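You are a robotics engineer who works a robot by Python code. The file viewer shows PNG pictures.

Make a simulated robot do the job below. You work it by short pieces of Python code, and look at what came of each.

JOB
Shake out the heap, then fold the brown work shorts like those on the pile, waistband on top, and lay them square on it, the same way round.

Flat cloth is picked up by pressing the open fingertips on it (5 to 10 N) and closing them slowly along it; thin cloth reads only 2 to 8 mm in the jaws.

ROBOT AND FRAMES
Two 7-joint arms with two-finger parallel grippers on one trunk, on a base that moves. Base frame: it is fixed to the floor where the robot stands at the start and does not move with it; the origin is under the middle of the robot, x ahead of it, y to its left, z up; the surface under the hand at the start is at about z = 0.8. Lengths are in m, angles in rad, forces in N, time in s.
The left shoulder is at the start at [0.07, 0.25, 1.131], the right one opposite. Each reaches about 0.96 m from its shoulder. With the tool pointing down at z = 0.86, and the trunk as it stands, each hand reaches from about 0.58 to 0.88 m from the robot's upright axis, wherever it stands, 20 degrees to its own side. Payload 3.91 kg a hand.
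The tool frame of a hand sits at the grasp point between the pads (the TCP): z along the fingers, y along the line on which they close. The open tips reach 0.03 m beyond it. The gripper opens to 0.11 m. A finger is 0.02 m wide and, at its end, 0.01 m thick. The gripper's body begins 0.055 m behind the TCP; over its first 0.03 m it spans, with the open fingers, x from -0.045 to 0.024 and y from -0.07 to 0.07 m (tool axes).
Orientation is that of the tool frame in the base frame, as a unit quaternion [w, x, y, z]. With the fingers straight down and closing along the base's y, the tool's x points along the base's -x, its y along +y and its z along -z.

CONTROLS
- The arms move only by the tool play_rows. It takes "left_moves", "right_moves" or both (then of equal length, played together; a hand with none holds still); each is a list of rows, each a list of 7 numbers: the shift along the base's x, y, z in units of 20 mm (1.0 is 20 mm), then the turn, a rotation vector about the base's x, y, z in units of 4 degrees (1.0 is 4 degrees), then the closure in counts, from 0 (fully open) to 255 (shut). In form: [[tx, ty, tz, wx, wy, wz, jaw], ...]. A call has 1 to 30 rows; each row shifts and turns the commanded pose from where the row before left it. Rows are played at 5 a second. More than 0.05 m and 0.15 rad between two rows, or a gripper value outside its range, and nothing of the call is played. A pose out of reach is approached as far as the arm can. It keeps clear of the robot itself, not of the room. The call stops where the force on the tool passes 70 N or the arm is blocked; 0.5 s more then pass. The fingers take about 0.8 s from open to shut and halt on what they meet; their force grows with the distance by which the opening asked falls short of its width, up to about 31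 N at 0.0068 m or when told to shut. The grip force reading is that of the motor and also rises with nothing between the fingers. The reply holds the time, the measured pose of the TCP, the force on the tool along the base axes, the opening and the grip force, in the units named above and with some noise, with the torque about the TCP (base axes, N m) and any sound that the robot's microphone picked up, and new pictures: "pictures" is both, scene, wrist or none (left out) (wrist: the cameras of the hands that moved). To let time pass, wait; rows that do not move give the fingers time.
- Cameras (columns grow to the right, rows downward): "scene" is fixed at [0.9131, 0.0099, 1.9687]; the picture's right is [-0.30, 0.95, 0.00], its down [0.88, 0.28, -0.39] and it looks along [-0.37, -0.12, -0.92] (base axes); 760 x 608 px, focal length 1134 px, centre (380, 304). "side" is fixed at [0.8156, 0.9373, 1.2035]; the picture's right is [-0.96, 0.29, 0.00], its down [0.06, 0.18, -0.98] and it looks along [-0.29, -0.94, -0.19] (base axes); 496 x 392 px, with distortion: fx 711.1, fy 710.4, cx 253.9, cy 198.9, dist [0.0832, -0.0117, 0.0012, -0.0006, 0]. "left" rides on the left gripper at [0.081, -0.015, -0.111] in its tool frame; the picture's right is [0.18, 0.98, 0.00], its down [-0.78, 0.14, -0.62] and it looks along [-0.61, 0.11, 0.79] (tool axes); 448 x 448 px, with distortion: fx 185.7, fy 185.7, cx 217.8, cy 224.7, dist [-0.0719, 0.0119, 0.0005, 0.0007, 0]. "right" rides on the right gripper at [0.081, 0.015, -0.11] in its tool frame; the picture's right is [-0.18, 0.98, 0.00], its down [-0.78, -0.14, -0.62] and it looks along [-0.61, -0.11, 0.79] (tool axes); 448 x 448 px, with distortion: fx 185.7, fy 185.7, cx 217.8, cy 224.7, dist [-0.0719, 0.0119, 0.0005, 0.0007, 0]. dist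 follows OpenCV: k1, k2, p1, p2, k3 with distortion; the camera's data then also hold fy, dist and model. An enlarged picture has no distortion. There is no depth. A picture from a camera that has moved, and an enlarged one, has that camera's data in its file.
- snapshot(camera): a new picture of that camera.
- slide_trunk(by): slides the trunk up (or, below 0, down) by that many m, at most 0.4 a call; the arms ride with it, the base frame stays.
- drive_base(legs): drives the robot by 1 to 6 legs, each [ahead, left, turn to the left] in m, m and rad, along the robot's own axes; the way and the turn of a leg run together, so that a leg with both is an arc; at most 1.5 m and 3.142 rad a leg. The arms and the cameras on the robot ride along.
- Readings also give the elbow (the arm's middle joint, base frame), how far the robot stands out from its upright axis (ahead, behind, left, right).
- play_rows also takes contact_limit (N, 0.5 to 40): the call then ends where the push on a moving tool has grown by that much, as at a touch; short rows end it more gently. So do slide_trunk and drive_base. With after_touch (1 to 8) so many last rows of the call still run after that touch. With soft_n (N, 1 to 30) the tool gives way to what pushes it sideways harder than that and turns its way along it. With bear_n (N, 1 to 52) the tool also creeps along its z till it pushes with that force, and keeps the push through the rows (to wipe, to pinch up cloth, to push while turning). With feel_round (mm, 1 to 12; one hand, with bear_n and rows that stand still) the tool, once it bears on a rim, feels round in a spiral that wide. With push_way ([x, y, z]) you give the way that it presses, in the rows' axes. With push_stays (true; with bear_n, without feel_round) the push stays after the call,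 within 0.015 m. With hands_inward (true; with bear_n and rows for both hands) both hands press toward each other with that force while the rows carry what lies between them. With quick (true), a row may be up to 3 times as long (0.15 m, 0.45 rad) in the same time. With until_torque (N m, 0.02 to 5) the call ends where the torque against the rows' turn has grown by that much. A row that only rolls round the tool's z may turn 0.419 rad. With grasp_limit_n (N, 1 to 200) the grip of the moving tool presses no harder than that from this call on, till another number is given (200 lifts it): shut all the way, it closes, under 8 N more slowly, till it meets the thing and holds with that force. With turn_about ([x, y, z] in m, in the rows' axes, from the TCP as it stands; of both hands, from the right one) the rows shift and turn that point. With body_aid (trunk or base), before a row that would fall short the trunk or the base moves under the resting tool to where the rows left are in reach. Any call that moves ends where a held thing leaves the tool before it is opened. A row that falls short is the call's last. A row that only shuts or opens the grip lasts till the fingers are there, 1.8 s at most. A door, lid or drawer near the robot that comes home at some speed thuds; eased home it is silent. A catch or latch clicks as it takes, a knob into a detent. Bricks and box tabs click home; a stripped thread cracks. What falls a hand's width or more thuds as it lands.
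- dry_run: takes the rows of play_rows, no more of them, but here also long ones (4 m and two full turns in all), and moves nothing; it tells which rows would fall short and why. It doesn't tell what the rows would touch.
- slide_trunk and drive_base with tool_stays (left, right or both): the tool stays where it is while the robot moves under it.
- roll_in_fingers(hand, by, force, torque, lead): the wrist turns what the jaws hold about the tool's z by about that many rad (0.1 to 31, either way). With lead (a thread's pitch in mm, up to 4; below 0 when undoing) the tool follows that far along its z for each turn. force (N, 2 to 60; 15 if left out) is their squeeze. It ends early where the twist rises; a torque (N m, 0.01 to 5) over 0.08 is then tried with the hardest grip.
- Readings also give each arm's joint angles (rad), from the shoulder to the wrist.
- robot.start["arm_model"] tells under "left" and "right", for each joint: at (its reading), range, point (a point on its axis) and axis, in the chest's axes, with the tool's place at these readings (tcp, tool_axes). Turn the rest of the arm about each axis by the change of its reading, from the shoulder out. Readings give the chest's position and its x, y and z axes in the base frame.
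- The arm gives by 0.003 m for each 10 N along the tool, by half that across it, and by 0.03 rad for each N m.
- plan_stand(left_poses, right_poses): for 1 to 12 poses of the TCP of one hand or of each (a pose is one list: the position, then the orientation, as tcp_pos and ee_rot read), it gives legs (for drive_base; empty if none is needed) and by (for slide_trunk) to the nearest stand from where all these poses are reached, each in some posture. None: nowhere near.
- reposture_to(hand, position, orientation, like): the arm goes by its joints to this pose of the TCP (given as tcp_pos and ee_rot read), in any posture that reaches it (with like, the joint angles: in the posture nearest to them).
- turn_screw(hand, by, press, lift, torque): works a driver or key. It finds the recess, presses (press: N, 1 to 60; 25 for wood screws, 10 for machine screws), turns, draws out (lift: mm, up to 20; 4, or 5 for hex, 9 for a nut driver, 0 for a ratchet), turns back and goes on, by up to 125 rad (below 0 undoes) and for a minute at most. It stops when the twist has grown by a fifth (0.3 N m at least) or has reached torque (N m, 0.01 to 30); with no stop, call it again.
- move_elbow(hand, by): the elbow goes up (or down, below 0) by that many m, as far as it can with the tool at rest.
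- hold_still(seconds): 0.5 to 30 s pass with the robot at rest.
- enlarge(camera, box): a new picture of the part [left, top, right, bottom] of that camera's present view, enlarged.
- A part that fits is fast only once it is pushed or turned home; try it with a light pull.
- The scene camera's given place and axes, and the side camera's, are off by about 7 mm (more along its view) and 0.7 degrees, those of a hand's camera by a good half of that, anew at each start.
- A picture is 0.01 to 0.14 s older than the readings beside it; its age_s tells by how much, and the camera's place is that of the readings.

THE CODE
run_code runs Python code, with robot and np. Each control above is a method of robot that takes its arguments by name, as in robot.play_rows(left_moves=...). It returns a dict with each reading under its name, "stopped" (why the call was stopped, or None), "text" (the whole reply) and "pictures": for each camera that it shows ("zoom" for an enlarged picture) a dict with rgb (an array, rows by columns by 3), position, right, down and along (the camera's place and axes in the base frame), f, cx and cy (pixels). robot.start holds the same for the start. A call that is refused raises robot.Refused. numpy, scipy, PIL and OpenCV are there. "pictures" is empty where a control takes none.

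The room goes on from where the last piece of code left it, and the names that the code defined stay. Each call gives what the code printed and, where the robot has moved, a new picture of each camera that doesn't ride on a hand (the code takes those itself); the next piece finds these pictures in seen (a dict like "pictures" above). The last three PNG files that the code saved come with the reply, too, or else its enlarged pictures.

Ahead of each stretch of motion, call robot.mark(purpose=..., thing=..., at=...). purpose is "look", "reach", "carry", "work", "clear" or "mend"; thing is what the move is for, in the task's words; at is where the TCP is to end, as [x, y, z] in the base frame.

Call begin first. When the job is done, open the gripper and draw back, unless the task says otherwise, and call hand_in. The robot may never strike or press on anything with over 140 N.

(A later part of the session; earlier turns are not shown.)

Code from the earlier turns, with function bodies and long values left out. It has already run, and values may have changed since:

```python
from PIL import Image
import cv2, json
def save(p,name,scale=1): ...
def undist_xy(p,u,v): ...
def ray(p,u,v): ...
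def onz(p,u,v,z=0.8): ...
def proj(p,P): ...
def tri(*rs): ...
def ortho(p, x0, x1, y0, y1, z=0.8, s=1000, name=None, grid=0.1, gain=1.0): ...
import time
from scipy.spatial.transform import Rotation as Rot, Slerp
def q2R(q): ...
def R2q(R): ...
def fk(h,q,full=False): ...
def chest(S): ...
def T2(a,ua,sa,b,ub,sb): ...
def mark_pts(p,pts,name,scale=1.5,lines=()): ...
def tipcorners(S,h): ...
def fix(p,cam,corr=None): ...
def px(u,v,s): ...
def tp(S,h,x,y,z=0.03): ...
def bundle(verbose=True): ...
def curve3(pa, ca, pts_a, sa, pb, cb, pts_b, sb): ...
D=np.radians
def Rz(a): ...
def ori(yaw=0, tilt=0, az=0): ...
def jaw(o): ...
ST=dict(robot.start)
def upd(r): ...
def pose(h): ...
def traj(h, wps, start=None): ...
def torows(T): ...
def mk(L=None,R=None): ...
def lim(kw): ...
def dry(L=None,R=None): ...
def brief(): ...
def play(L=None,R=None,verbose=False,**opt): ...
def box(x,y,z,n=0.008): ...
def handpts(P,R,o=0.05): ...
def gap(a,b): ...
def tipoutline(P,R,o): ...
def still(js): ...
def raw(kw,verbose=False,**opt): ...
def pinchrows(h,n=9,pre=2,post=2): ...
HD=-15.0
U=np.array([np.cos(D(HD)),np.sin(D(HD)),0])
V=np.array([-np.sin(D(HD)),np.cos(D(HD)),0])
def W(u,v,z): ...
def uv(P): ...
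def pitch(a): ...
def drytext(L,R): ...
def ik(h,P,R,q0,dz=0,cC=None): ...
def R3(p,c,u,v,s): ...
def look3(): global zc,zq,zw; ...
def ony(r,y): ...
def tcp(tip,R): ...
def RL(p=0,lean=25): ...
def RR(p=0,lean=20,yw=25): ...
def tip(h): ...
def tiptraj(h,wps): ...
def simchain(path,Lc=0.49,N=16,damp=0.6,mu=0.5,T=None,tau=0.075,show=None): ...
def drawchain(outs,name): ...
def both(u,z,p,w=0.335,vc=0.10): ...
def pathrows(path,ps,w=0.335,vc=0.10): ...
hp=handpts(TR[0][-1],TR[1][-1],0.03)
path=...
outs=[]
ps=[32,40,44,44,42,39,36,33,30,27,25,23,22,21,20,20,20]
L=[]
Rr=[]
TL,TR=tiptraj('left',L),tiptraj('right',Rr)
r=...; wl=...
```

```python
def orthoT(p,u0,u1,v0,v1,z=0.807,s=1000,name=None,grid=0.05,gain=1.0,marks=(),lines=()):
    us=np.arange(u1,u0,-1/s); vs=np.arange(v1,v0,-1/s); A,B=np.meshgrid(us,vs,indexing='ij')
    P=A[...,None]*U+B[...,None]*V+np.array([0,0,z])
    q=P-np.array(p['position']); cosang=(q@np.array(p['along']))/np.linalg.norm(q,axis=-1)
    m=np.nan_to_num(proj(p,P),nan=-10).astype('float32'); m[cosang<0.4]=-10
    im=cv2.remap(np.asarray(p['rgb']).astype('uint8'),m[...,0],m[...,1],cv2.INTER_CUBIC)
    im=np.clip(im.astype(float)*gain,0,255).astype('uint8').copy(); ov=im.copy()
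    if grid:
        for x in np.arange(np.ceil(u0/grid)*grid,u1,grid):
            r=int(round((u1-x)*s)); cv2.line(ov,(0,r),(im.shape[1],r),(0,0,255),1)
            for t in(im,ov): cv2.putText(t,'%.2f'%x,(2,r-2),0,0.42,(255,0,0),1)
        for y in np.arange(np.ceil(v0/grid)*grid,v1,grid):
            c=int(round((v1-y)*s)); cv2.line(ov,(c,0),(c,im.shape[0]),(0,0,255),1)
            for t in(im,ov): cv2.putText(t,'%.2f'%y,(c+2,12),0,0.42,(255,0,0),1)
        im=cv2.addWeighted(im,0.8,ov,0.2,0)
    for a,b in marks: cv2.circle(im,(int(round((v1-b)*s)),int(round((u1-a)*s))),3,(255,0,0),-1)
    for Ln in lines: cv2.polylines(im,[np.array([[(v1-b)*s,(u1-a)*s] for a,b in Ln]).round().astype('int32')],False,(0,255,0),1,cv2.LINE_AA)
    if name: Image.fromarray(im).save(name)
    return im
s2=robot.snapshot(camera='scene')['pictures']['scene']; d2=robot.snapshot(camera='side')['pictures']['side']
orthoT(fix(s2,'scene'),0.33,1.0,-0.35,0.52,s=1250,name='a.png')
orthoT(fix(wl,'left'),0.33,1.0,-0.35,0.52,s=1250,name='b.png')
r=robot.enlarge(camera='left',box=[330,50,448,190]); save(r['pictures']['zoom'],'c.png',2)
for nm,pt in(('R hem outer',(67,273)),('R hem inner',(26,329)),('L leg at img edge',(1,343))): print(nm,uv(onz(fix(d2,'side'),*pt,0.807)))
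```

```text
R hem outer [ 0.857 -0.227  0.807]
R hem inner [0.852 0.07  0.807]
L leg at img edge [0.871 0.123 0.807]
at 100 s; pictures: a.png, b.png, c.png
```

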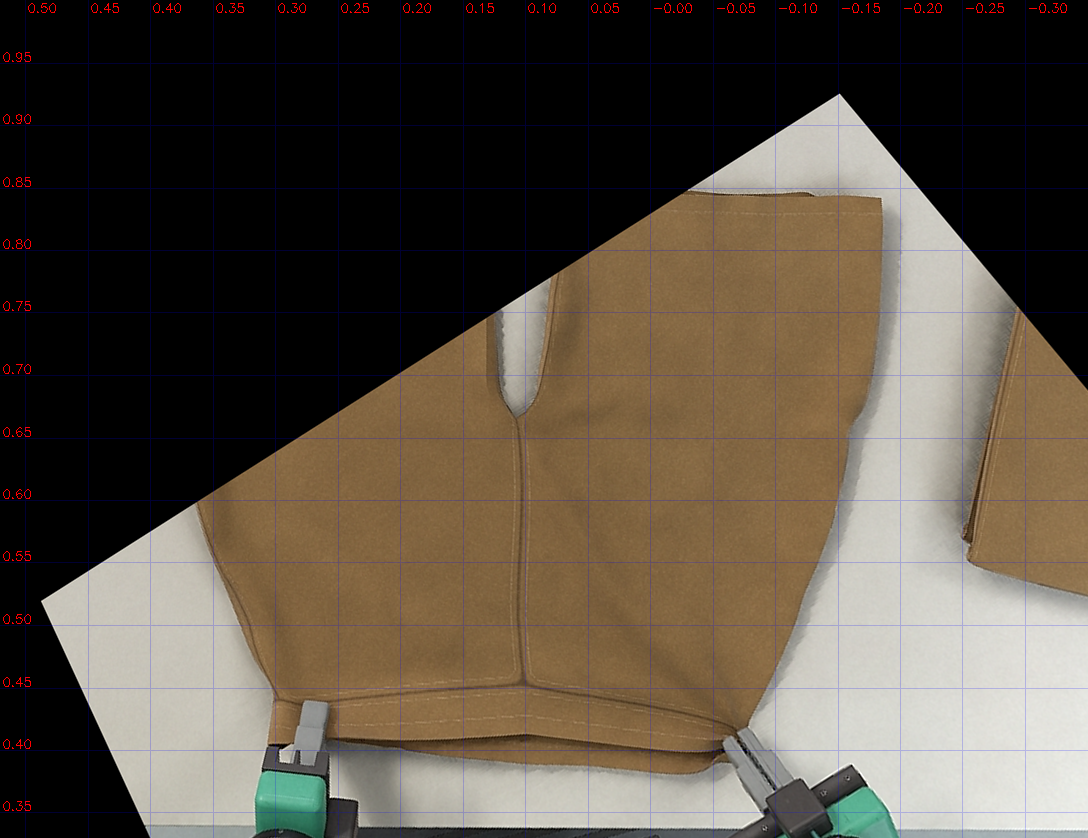

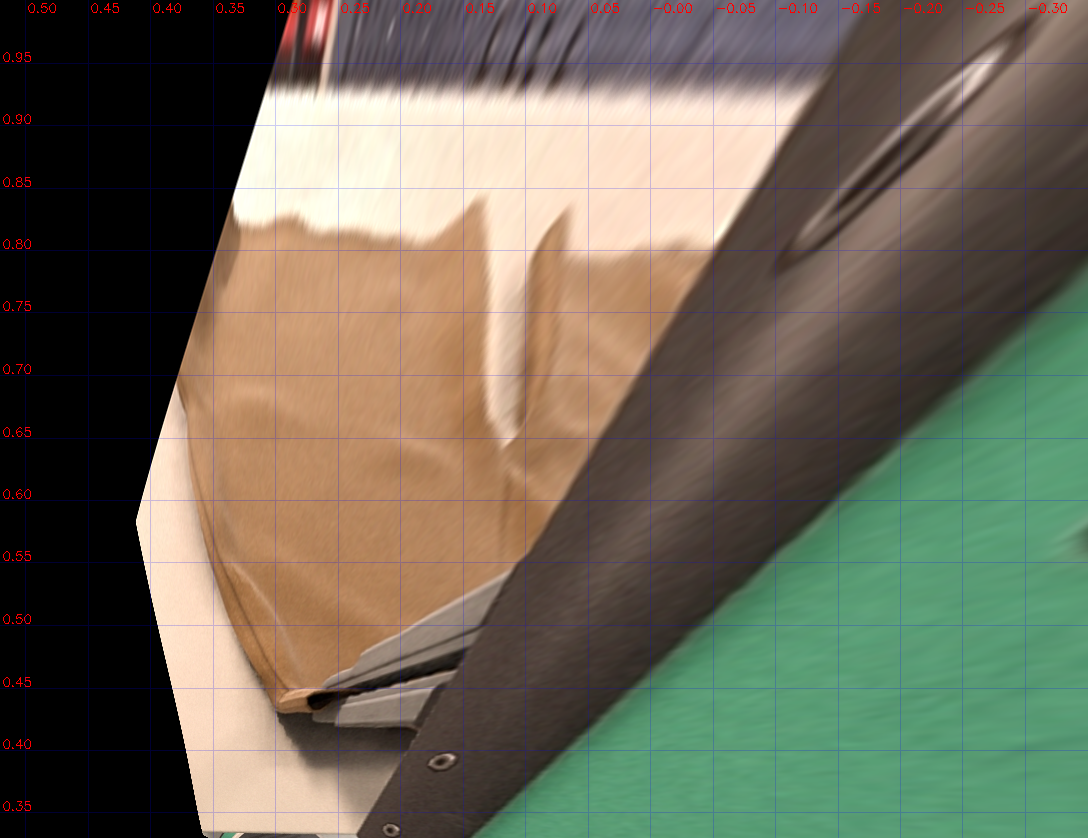

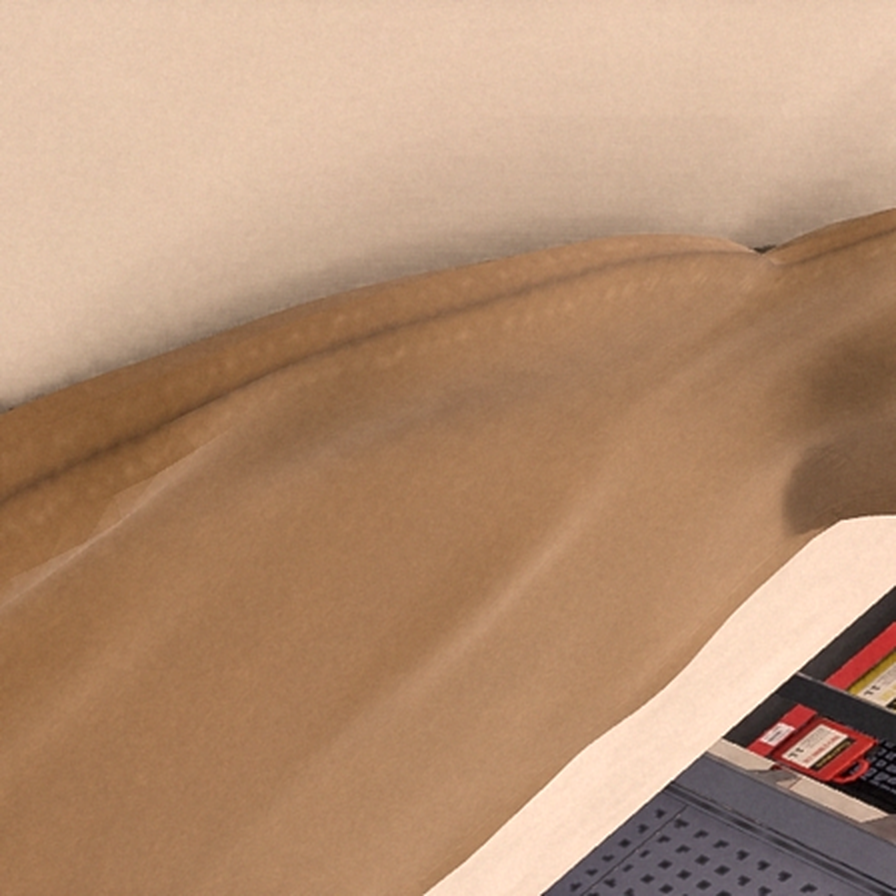

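```python
def base_now(): x,y,th=ST['robot x, y, heading']; return np.array([x,y,0.]),np.degrees(th)
def emu(P,R,stand):
    # pose seen from the present stand, if the robot stood at stand=(u,v,heading_deg,dz)
    b0,h0=base_now(); b1=W(stand[0],stand[1],0); M=Rz(h0-stand[2])
    return b0+M@(np.array(P)-b1)-[0,0,stand[3]],M@R
def dryemu(Lp,Rp,stand):
    L=None if Lp is None else [(i+1,*emu(P,R,stand),None) for i,(P,R) in enumerate(Lp)]
    R=None if Rp is None else [(i+1,*emu(P,R,stand),None) for i,(P,R) in enumerate(Rp)]
    return drytext(L,R)
def rollU(a): return Rot.from_rotvec(U*D(a)).as_matrix()   # +: fingertips swing to the left (+v)
def TP(t,R): return (np.array(t)-0.03*R[:,2],R)
def arc(u0,u1,v0,v1,h,z0,z1,s):
    return W(u0+(u1-u0)*s,(v0+v1)/2+(v0-v1)/2*np.cos(np.pi*s),z0+(z1-z0)*s+h*np.sin(np.pi*s))
ss=np.linspace(0,1,9)
def short(t):
    import re
    return ' | '.join(re.sub(r'; (another|with body|a trunk|the trunk).*','',l)[:150] for l in t.split('\n'))
print('A: left keeps the waist, right takes the hem')
for stand in((0.0,0.12,15,-0.05),(0.03,0.12,25,-0.05),(0.05,0.2,0,-0.05),(0.05,0.1,10,0),(0.08,0.15,-5,0)):
    Lp=[TP(arc(0.435,0.425,0.267,-0.055,0.15,0.817,0.835,s),(lambda R:Rot.from_rotvec(R[:,2]*np.pi*s).as_matrix()@R)(RL(26+25*np.sin(np.pi*s)+10*s,8*(1-s)))) for s in ss]
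    Rp=[TP(arc(0.82,0.815,0.355,-0.145,0.24,0.805,0.825,s),rollU(35*s)@pitch(15)@ori(HD)) for s in ss]
    print(stand,short(dryemu(Lp,Rp,stand)))
print('B: right takes the waist, left the hem')
for stand in((0.0,0.1,-50,-0.1),(0.03,0.05,-45,-0.05),(0.05,0.1,-60,-0.05),(0.08,0.0,-35,-0.05),(0.05,0.15,-60,0)):
    Rp=[TP(arc(0.42,0.415,0.27,-0.06,0.15,0.805,0.825,s),rollU(35*s)@ori(HD)) for s in ss]
    Lp=[TP(arc(0.82,0.815,0.355,-0.145,0.24,0.805,0.825,s),rollU(25*s)@pitch(15)@ori(HD)) for s in ss]
    print(stand,short(dryemu(Lp,Rp,stand)))
```

```text
A: left keeps the waist, right takes the hem
(0.0, 0.12, 15, -0.05) left hand would fall short: row 6, 7, 8, 9 (row 6: the arm would meet the robot's body; short by 0.014 m and 0.087 rad; no clear posture reaches the l
(0.03, 0.12, 25, -0.05) left hand would fall short: row 5, 6, 7, 8, 9 (row 5: the arm would meet the robot's body; short by 0.03 m and 0.192 rad; no clear posture reaches the | right hand would fall short: row 9 (row 9: joint 3, 7 at its end (1 is at the shoulder); short by 0.029 m and 0.017 rad
(0.05, 0.2, 0, -0.05) left hand would fall short: row 5, 6, 7, 8, 9 (row 5: the arm would meet the robot's body; short by 0.05 m and 0.314 rad; no clear posture reaches the | right hand would fall short: row 9 (row 9: joint 7 at its end (1 is at the shoulder); short by 0.024 m and 0.017 rad
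(0.05, 0.1, 10, 0) left hand would fall short: row 6, 7, 8, 9 (row 6: the arm would meet the robot's body; short by 0.065 m and 0.401 rad; the last pose is in reach with
(0.08, 0.15, -5, 0) left hand would fall short: row 4, 5, 6, 7, 8, 9 (row 4: the arm would meet the robot's body; short by 0.021 m and 0.14 rad; the last pose is in reach | right hand would fall short: row 1 (row 1: the arm is stretched; short by 0.006 m and 0.0 rad
B: right takes the waist, left the hem
(0.0, 0.1, -50, -0.1) right hand would fall short: row 1, 2, 3, 4 (row 1: the arm would meet the robot's body; short by 0.124 m and 0.122 rad
(0.03, 0.05, -45, -0.05) right hand would fall short: row 1, 2, 3, 4 (row 1: the arm would meet the robot's body; short by 0.137 m and 0.122 rad
(0.05, 0.1, -60, -0.05) right hand would fall short: row 1, 2, 3, 4 (row 1: the arm would meet the robot's body; short by 0.164 m and 0.192 rad
(0.08, 0.0, -35, -0.05) right hand would fall short: row 1, 2, 3 (row 1: the arm would meet the robot's body; short by 0.123 m and 0.087 rad
(0.05, 0.15, -60, 0) right hand would fall short: row 1, 2, 3, 4 (row 1: the arm would meet the robot's body; short by 0.118 m and 0.157 rad
at 100 s; pictures: scene, side
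```

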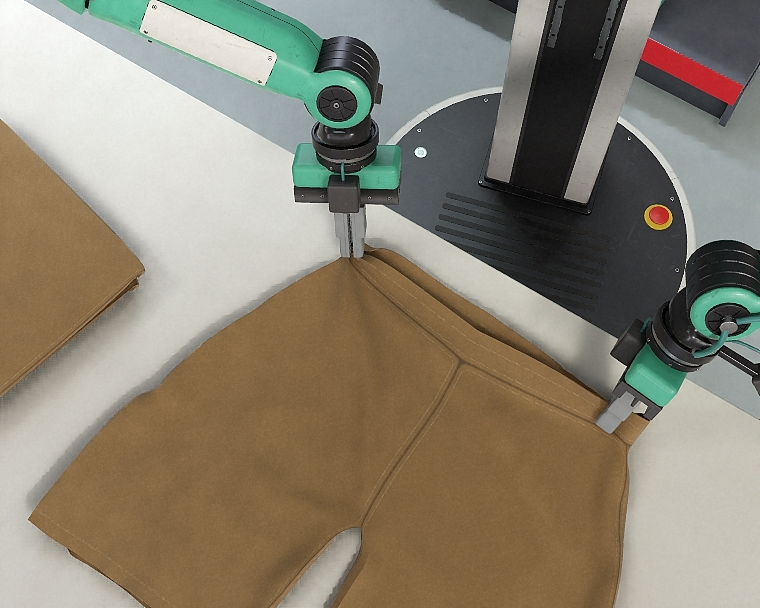

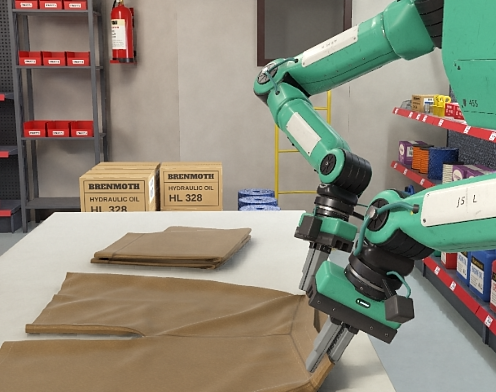

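```python
import re
def nshort(t):
    if 'every row is in reach' in t: return 'OK'
    return ' '.join(m[0][0].upper()+':'+m[1].replace(' ','')+'('+m[2][:22]+' '+m[3]+')' for m in re.findall(r'(left|right) hand would fall short: row ([\d, ]+) \(row \d+: ([^;]*); short by ([\d.]+)',t)) or t[:100]
t0=time.time()
print('A')
for stand in[(u,v,h,dz) for u,v,h in((0.03,-0.02,15),(0.06,0.0,0),(0.03,0.03,10),(0.0,0.0,25),(0.03,-0.05,30),(0.0,0.06,10),(0.06,0.05,0)) for dz in(-0.12,0.0)]:
    Lp=[TP(arc(0.435,0.425,0.267,-0.055,0.15,0.817,0.835,s),(lambda R:Rot.from_rotvec(R[:,2]*np.pi*s).as_matrix()@R)(RL(26+15*np.sin(np.pi*s),8))) for s in ss]
    Rp=[TP(arc(0.82,0.815,0.355,-0.145,0.24,0.805,0.825,s),rollU(35*s)@pitch(20)@ori(HD)) for s in ss]
    print(stand,nshort(dryemu(Lp,Rp,stand)))
print('B')
for stand in[(u,v,h,dz) for u,v,h in((0.03,0.25,-50),(0.05,0.3,-65),(0.05,0.2,-40),(0.0,0.2,-45),(0.03,0.32,-75),(0.08,0.22,-30)) for dz in(-0.12,0.0)]:
    Rp=[TP(arc(0.42,0.415,0.27,-0.06,0.15,0.805,0.825,s),rollU(10+25*s)@ori(HD)) for s in ss]
    Lp=[TP(arc(0.82,0.815,0.355,-0.145,0.24,0.805,0.825,s),rollU(15*s)@pitch(20)@ori(HD)) for s in ss]
    print(stand,nshort(dryemu(Lp,Rp,stand)))
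print(time.time()-t0)
```

```text
A
(0.03, -0.02, 15, -0.12) R:1,2(the arm is stretched 0.017)
(0.03, -0.02, 15, 0.0) R:1,2(the arm is stretched 0.049)
(0.06, 0.0, 0, -0.12) L:3,4,5,6,7(joint 4 at its end (1  0.056) R:1,2(joint 2 at its end (1  0.051)
(0.06, 0.0, 0, 0.0) R:1,2,3(the arm would meet the 0.084)
(0.03, 0.03, 10, -0.12) R:1(the arm is stretched 0.005)
(0.03, 0.03, 10, 0.0) R:1,2(the arm is stretched 0.039)
(0.0, 0.0, 25, -0.12) L:9(joint 2, 7 at its end  0.005)
(0.0, 0.0, 25, 0.0) L:9(the arm would meet the 0.015) R:1(the arm is stretched 0.015)
(0.03, -0.05, 30, -0.12) OK
(0.03, -0.05, 30, 0.0) R:1(the arm is stretched 0.008)
(0.0, 0.06, 10, -0.12) R:1(the arm is stretched 0.007)
(0.0, 0.06, 10, 0.0) R:1,2(the arm is stretched 0.04)
(0.06, 0.05, 0, -0.12) L:3,4,5(joint 4 at its end (1  0.056) R:1(joint 2 at its end (1  0.015)
(0.06, 0.05, 0, 0.0) R:1,2(the arm is stretched 0.049)
B
(0.03, 0.25, -50, -0.12) L:8,9(the arm is stretched 0.013)
(0.03, 0.25, -50, 0.0) L:8,9(the arm is stretched 0.04)
(0.05, 0.3, -65, -0.12) OK
(0.05, 0.3, -65, 0.0) L:9(joint 4 at its end (1  0.062) R:9(joint 7 at its end (1  0.046)
(0.05, 0.2, -40, -0.12) L:8,9(the arm is stretched 0.003)
(0.05, 0.2, -40, 0.0) L:8,9(the arm is stretched 0.032)
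(0.0, 0.2, -45, -0.12) L:8,9(the arm is stretched 0.025)
(0.0, 0.2, -45, 0.0) L:8,9(joint 4 at its end (1  0.053)
(0.03, 0.32, -75, -0.12) R:1,2,9(the arm would meet the 0.031)
(0.03, 0.32, -75, 0.0) L:9(joint 4 at its end (1  0.035) R:1,2,8,9(the arm would meet the 0.04)
(0.08, 0.22, -30, -0.12) L:8,9(joint 2 at its end (1  0.082)
(0.08, 0.22, -30, 0.0) L:8,9(joint 2 at its end (1  0.095)
13.21896505355835
at 100 s; pictures: scene, side
```

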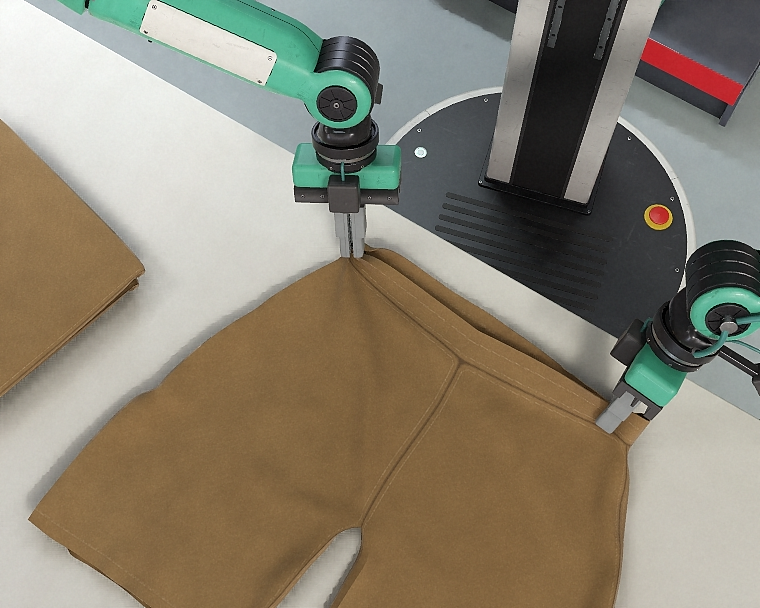

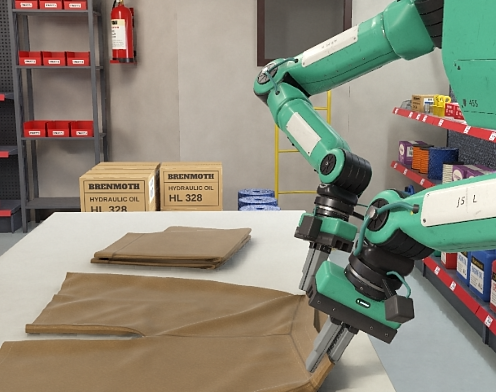

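```python
def LpA(ue=0.425,ve=-0.055): return [TP(arc(0.435,ue,0.267,ve,0.15,0.817,0.835,s),(lambda R:Rot.from_rotvec(R[:,2]*np.pi*s).as_matrix()@R)(RL(26+15*np.sin(np.pi*s)+5*s,8))) for s in ss]
def RpA(p=15): return [TP(arc(0.845,0.83,0.37,-0.16,0.25,0.805,0.825,s),rollU(35*s)@pitch(p)@ori(HD)) for s in ss]
for stand in[(u,v,h,dz) for u,v,h in((0.06,-0.03,25),(0.06,-0.05,30),(0.07,-0.01,22),(0.08,-0.05,28),(0.05,-0.02,30),(0.09,-0.02,25)) for dz in(-0.15,-0.08)]:
    print(stand,nshort(dryemu(LpA(0.41,-0.07),RpA(),stand)))
```

```text
(0.06, -0.03, 25, -0.15) L:8,9(the arm would meet the 0.058)
(0.06, -0.03, 25, -0.08) L:8,9(the arm would meet the 0.057) R:1(the arm is stretched 0.007)
(0.06, -0.05, 30, -0.15) L:8,9(the arm would meet the 0.046)
(0.06, -0.05, 30, -0.08) L:8,9(the arm would meet the 0.044)
(0.07, -0.01, 22, -0.15) L:7,8,9(the arm would meet the 0.032)
(0.07, -0.01, 22, -0.08) L:7,8,9(the arm would meet the 0.031)
(0.08, -0.05, 28, -0.15) L:7,8,9(the arm would meet the 0.013)
(0.08, -0.05, 28, -0.08) L:7,8,9(the arm would meet the 0.013)
(0.05, -0.02, 30, -0.15) L:7,8,9(the arm would meet the 0.018)
(0.05, -0.02, 30, -0.08) L:7,8,9(the arm would meet the 0.017)
(0.09, -0.02, 25, -0.15) L:7,8,9(the arm would meet the 0.059)
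(0.09, -0.02, 25, -0.08) L:7,8,9(the arm would meet the 0.058)
at 100 s; pictures: scene, side
```

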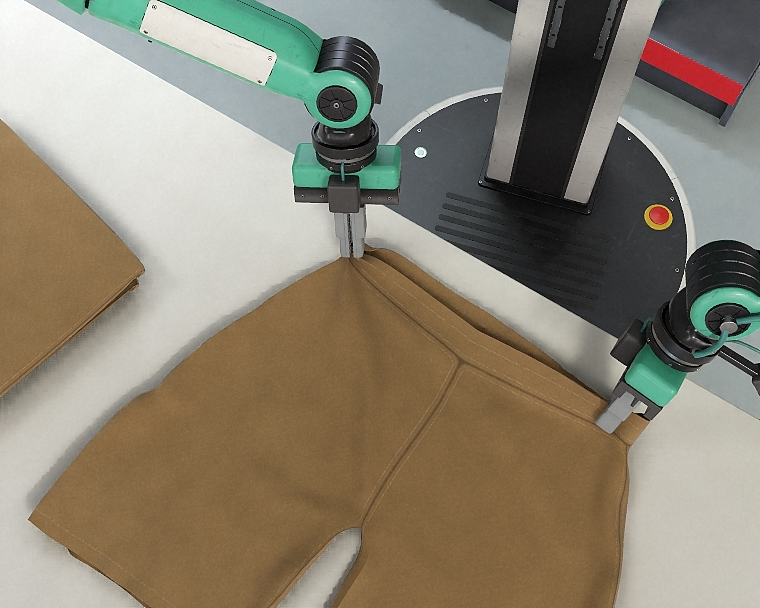

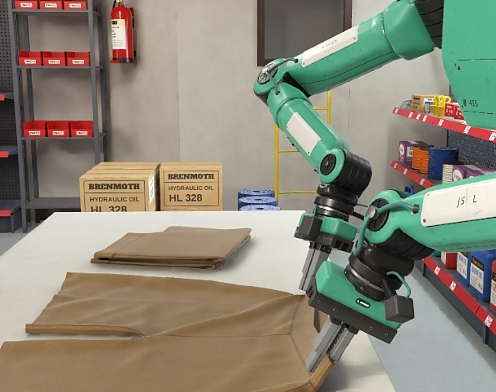

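```python
def LpA(ue=0.42,ve=-0.062): return [TP(arc(0.435,ue,0.267,ve,0.15,0.817,0.835,s),(lambda R:Rot.from_rotvec(R[:,2]*np.pi*s).as_matrix()@R)(RL(26+15*np.sin(np.pi*s),8))) for s in ss]
def RpA(p=20): return [TP(arc(0.835,0.82,0.365,-0.15,0.25,0.805,0.825,s),rollU(30*s)@pitch(p)@ori(HD)) for s in ss]
for stand in[(u,v,h,-0.15) for u in(0.02,0.05) for v in(-0.13,-0.08,-0.04) for h in(20,28,36)]:
    print(stand,nshort(dryemu(LpA(),RpA(),stand)))
```

```text
(0.02, -0.13, 20, -0.15) R:1,2,3(the arm is stretched 0.093)
(0.02, -0.13, 28, -0.15) R:1,2(the arm is stretched 0.057)
(0.02, -0.13, 36, -0.15) L:9(the arm would meet the 0.006) R:1,2(joint 4 at its end (1  0.023)
(0.02, -0.08, 20, -0.15) R:1,2(the arm is stretched 0.056)
(0.02, -0.08, 28, -0.15) R:1,2(the arm is stretched 0.02)
(0.02, -0.08, 36, -0.15) L:9(joint 2, 7 at its end  0.01)
(0.02, -0.04, 20, -0.15) R:1,2(the arm is stretched 0.027)
(0.02, -0.04, 28, -0.15) OK
(0.02, -0.04, 36, -0.15) L:9(joint 2, 7 at its end  0.028)
(0.05, -0.13, 20, -0.15) R:1,2,3(the arm is stretched 0.076)
(0.05, -0.13, 28, -0.15) R:1,2(the arm is stretched 0.039)
(0.05, -0.13, 36, -0.15) R:1(the arm is stretched 0.004)
(0.05, -0.08, 20, -0.15) R:1,2(the arm is stretched 0.037)
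(0.05, -0.08, 28, -0.15) OK
(0.05, -0.08, 36, -0.15) OK
(0.05, -0.04, 20, -0.15) R:1(the arm is stretched 0.008)
(0.05, -0.04, 28, -0.15) OK
(0.05, -0.04, 36, -0.15) L:8,9(the arm would meet the 0.037)
at 100 s; pictures: scene, side
```

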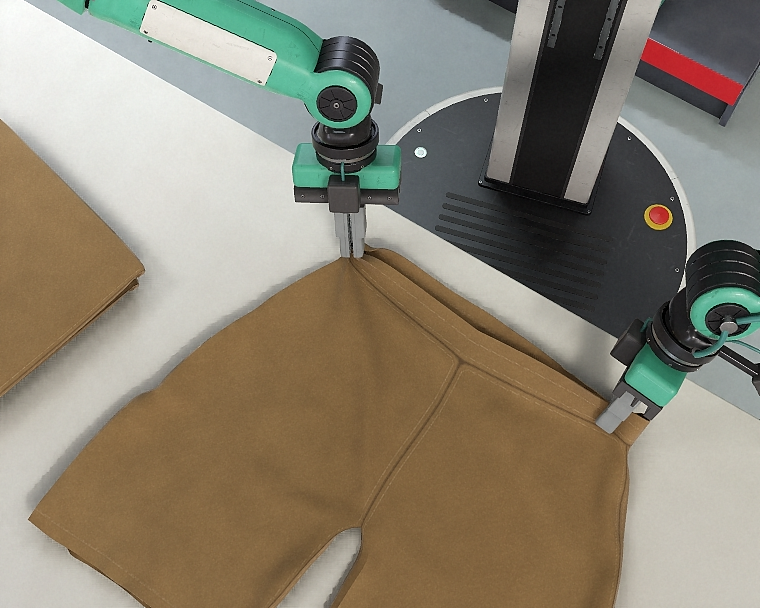

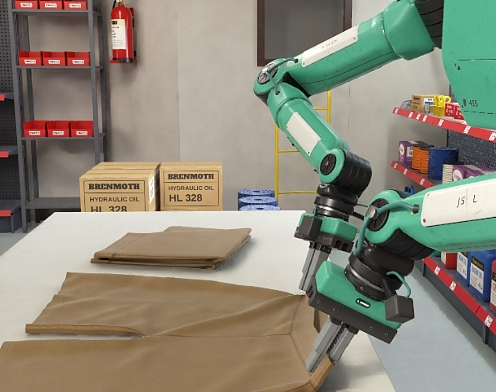

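```python
stand=(0.05,-0.06,30,-0.15)
Pw,Rw=emu(W(0.71,0.27,1.0),pitch(22)@ori(HD),stand); print(Pw)
pR,rR=pose('right')
Rr=[(2,pR+0.003*V+[0,0,-0.005],None,None),(4,pR+0.002*V+[0,0,-0.005],None,jaw(0.03)),(7,pR-0.008*U+[0,0,0.045],None,jaw(0.04)),(21,Pw,Rw,jaw(0.07))]
r=dry(None,Rr)
if 'every row is in reach' in r['text']:
    robot.mark(purpose='reach',thing='left leg hem corner of the shorts',at=[float(v) for v in W(0.825,0.365,0.835)])
    r=play(None,Rr)
    b0,h0=base_now(); th=D(stand[2]-h0); d=Rz(-h0-np.degrees(th)/2)@(W(stand[0],stand[1],0)-b0)/np.sinc(th/2/np.pi)
    print(d,th)
    r=upd(robot.drive_base(legs=[[float(d[0]),float(d[1]),float(th)]],tool_stays='left')); brief(); print(ST['robot x, y, heading'],uv(base_now()[0]))
    if r['stopped'] is None:
        r=upd(robot.slide_trunk(by=-0.15,tool_stays='left')); brief()
    wr=robot.snapshot(camera='right')['pictures']['right']; save(wr,'a.png',2)
    orthoT(fix(wr,'right'),0.33,1.0,-0.35,0.52,s=1250,name='b.png')
```

```text
[ 0.702 -0.227  1.15 ]
{'right_moves': (21, np.float64(0.0497), np.float64(0.073))}
every row is in reach
t 104.6 stopped None
left [0.4759, 0.153, 0.8445] z [ 0.391 -0.247 -0.887] F [0.2, -0.6, -0.2] open 0.0037 grip 9.7 q [ 0.95  0.84 -1.69  2.05  0.51 -0.95 -0.35]
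right [0.702, -0.2264, 1.1494] z [ 0.262 -0.263 -0.929] F [0.1, 1.0, -0.7] open 0.0701 grip 0.0 q [ 1.45  0.59 -1.31  1.54 -2.07  1.79 -1.52]
[ 0.012 -0.081  0.   ] 0.5185987755982988
t 109.4 stopped None
left [0.4784, 0.1441, 0.8448] z [ 0.393 -0.251 -0.885] F [0.1, 0.0, 0.0] open 0.0037 grip 9.7 q [ 1.11  0.44 -1.8   1.79  0.8  -0.84 -0.77]
right [0.7561, 0.0623, 1.1493] z [ 0.357 -0.102 -0.929] F [-0.6, 0.9, -0.7] open 0.0701 grip 0.2 q [ 1.45  0.59 -1.31  1.54 -2.07  1.79 -1.52]
[0.0315, -0.0781, 0.499] [ 0.051 -0.067  0.   ]
t 112.3 stopped None
left [0.4785, 0.1443, 0.8454] z [ 0.393 -0.251 -0.885] F [-0.2, -0.2, 0.2] open 0.0037 grip 9.8 q [ 1.34  0.49 -1.69  2.01  1.03 -1.03 -0.75]
right [0.7566, 0.0622, 0.9989] z [ 0.356 -0.104 -0.929] F [-0.5, 1.0, -0.6] open 0.0701 grip 0.0 q [ 1.45  0.59 -1.31  1.54 -2.07  1.79 -1.52]
at 112 s; pictures: scene, side, a.png, b.png
```

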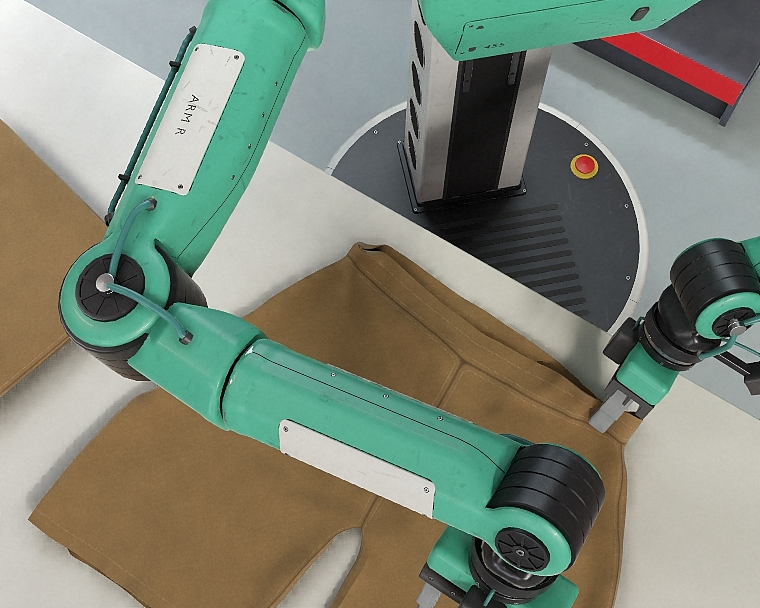

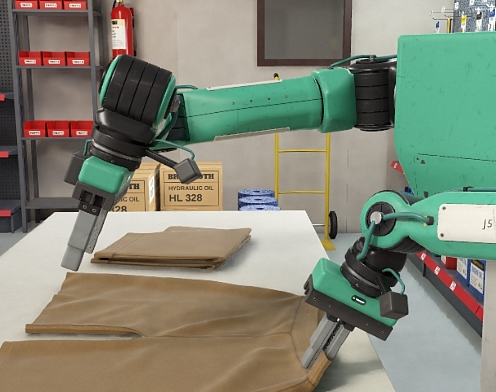

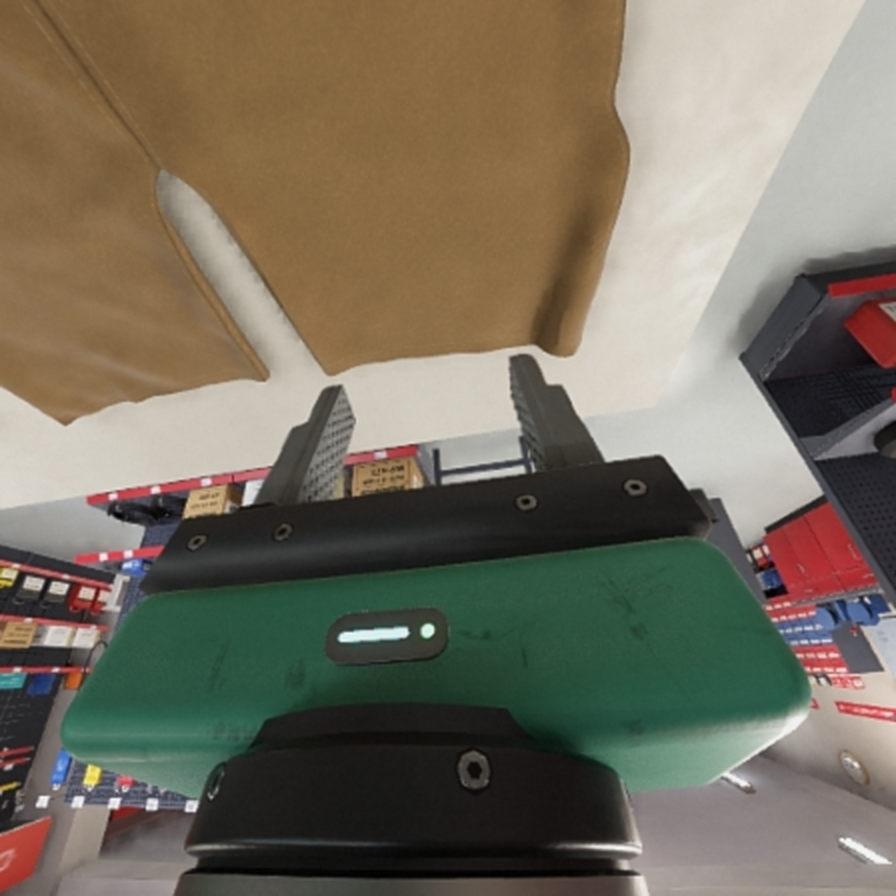

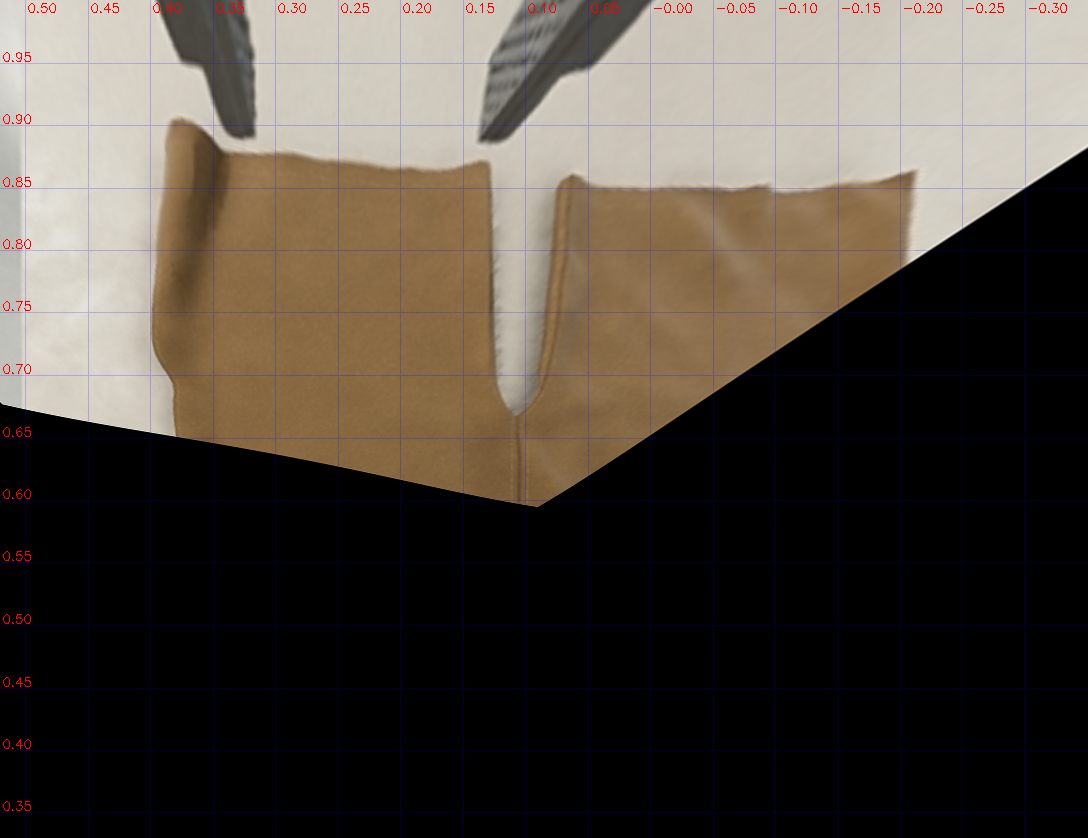

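```python
r=robot.enlarge(camera='right',box=[230,40,350,200]); zH=r['pictures']['zoom']; save(zH,'a.png',2.2)
r=robot.enlarge(camera='left',box=[300,20,448,200]); zH2=r['pictures']['zoom']; save(zH2,'b.png',2)
r=robot.enlarge(camera='scene',box=[320,220,670,480]); zS=r['pictures']['zoom']; orthoT(fix(zS,'scene'),0.34,0.56,-0.15,0.35,s=2400,name='c.png',grid=0.02)
print(uv(tip('left')))
```

```text
[0.438 0.259 0.819]
at 112 s; pictures: a.png, b.png, c.png
```

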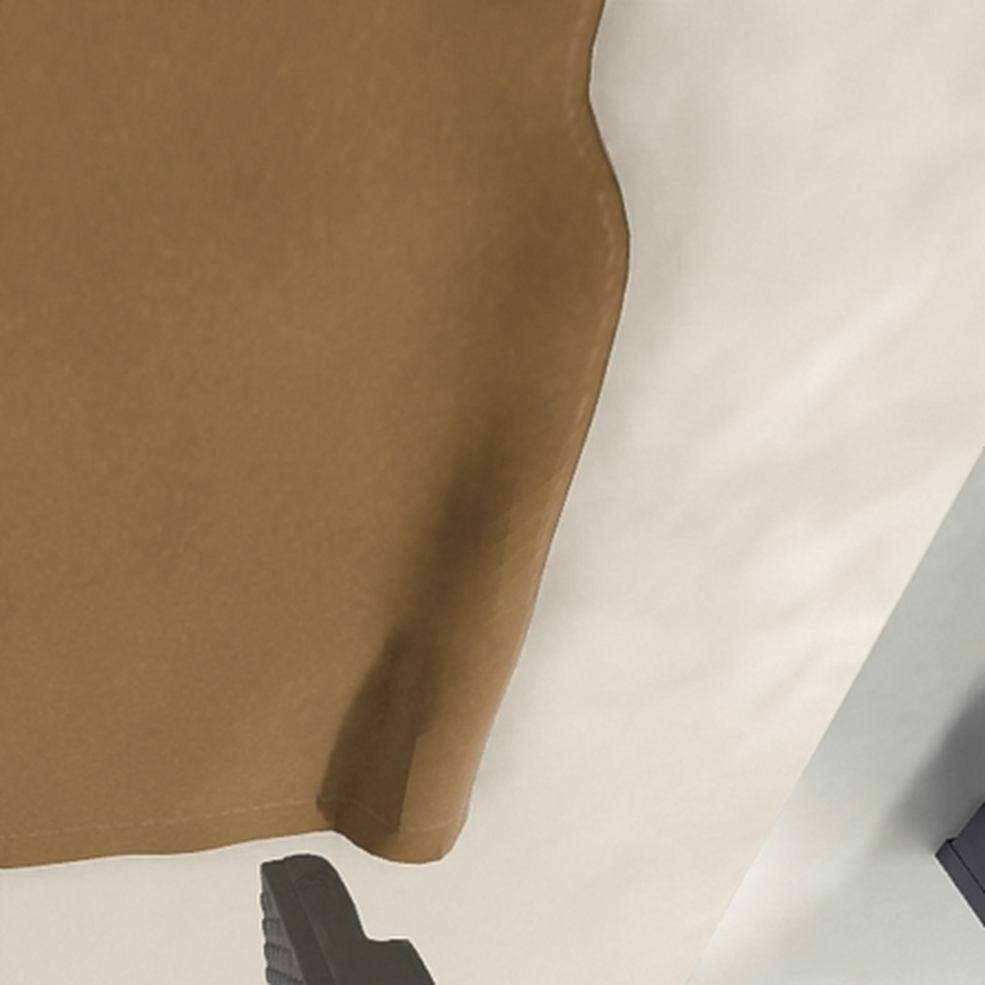

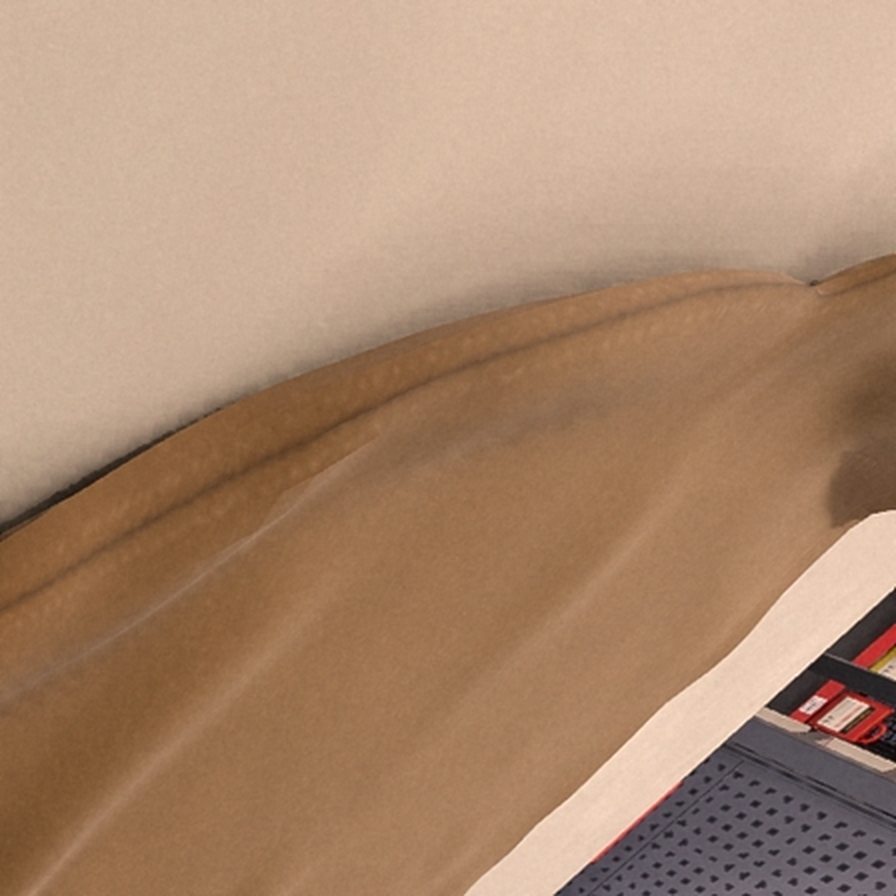

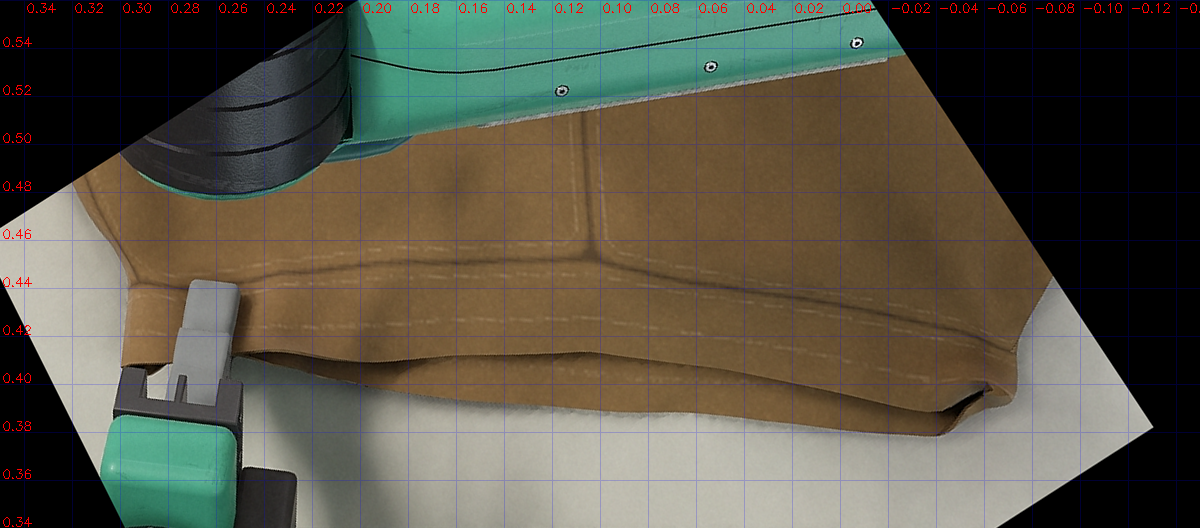

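```python
r=robot.enlarge(camera='scene',box=[310,220,430,316]); zS2=r['pictures']['zoom']; save(zS2,'a.png',1.4)
r=robot.enlarge(camera='side',box=[255,265,345,345]); save(r['pictures']['zoom'],'b.png',2.2)
r=robot.enlarge(camera='scene',box=[0,380,260,608]); zS3=r['pictures']['zoom']; orthoT(fix(zS3,'scene'),0.66,0.9,-0.25,0.05,s=3000,name='c.png',grid=0.02);
```

```text
at 112 s; pictures: a.png, b.png, c.png
```

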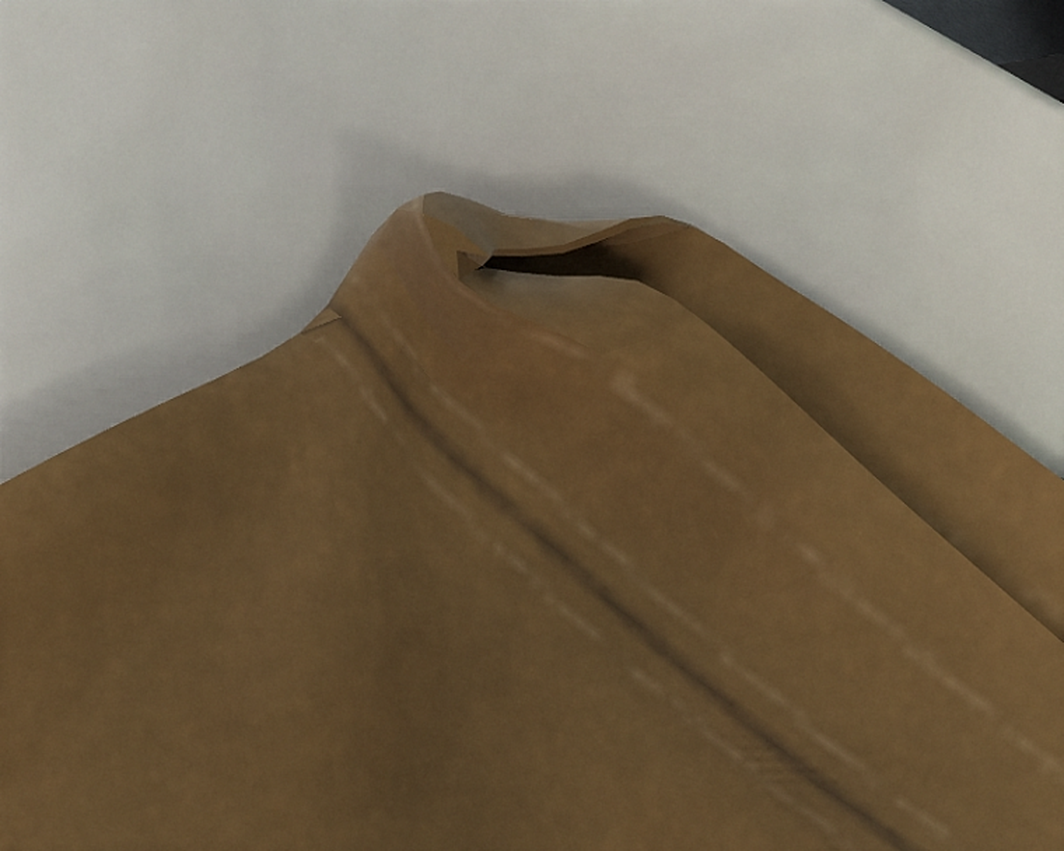

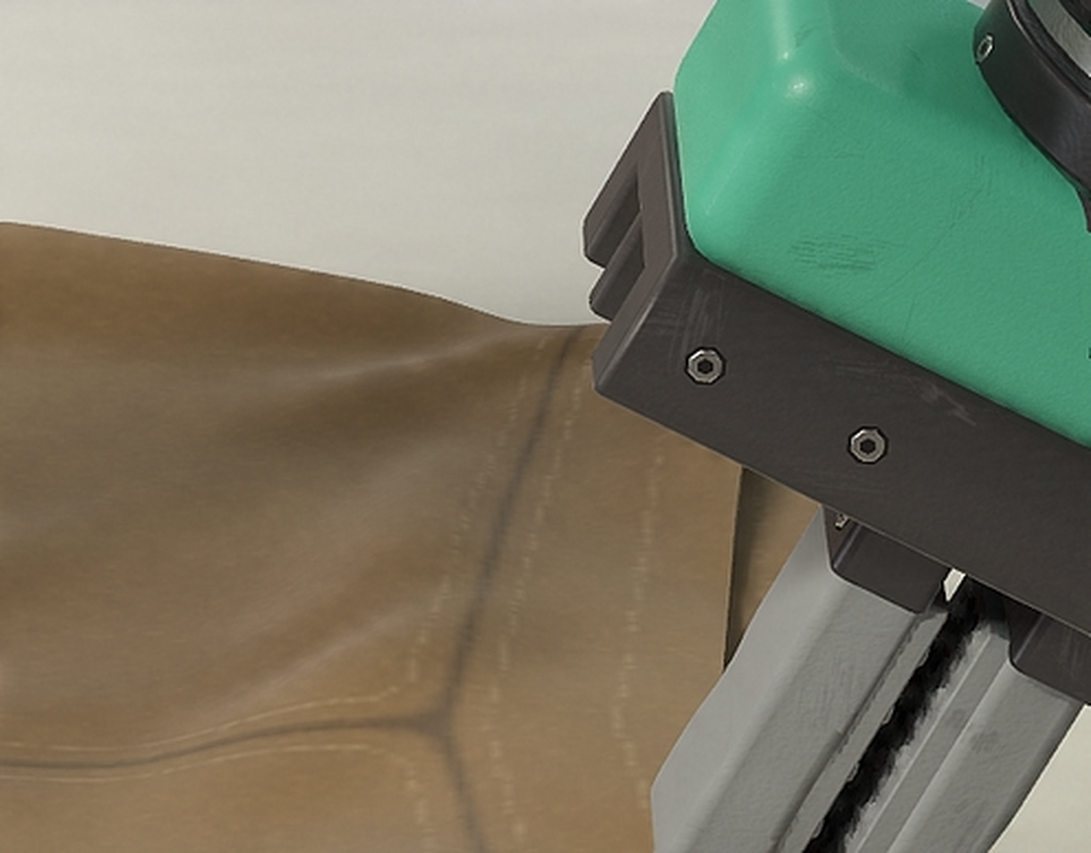

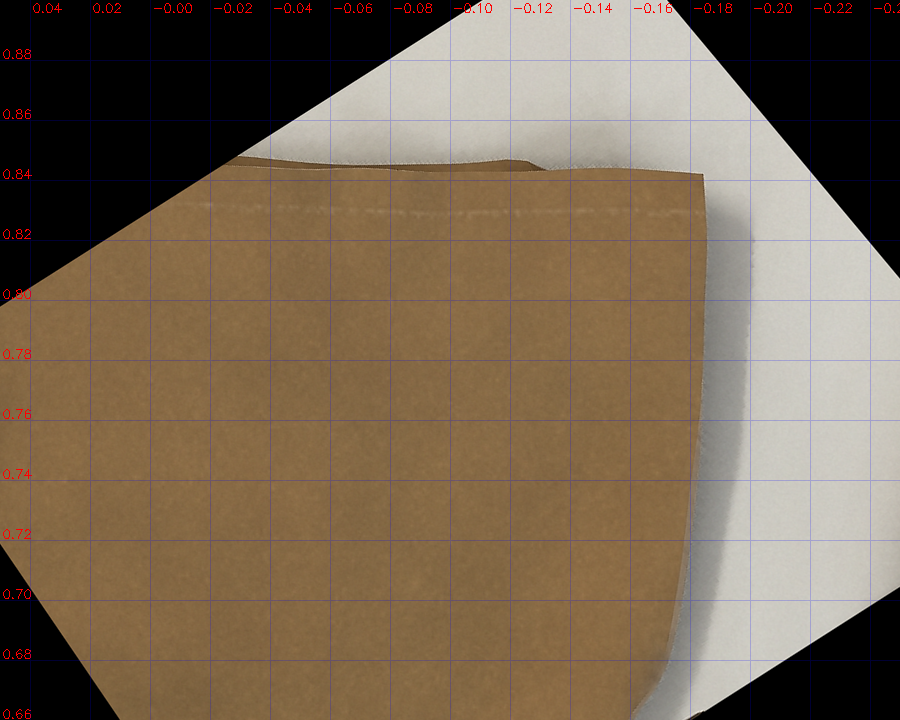

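```python
RH=pitch(22)@ori(HD)
tH=W(0.838,0.371,0.806)
Rr=[(9,tH+[0,0,0.055]-0.015*U,RH,jaw(0.054)),(11,tH+[0,0,0.032]-0.008*U,None,None)]
TR=tiptraj('right',Rr)
r=dry(None,tiptraj('right',Rr+[(14,tH,None,None)]))
if 'every row is in reach' in r['text']:
    robot.mark(purpose='reach',thing='left leg hem corner of the shorts',at=[float(v) for v in tH-0.03*RH[:,2]])
    r=play(None,TR)
    r=robot.enlarge(camera='right',box=[100,80,340,260]); z=r['pictures']['zoom']; zH3=z
    mark_pts(fix(z,'right'),[],'a.png',2.2,tipoutline(tH-0.03*RH[:,2],RH,0.054))
    orthoT(fix(robot.snapshot(camera='right')['pictures']['right'],'right'),0.7,0.95,0.2,0.48,s=3500,name='b.png',grid=0.02)
```

```text
{'right_moves': (14, np.float64(0.0303), np.float64(0.002))}
every row is in reach
t 115.7 stopped None
left [0.4787, 0.1442, 0.845] z [ 0.393 -0.251 -0.885] F [-0.1, -0.3, 0.2] open 0.0037 grip 10.2 q [ 1.34  0.49 -1.69  2.01  1.03 -1.03 -0.75]
right [0.8872, 0.1476, 0.8666] z [ 0.36  -0.096 -0.928] F [-0.6, 1.0, -0.6] open 0.0531 grip 0.0 q [ 1.38  0.19 -1.4   0.64 -2.15  1.36 -1.88]
at 116 s; pictures: scene, side, a.png, b.png
```

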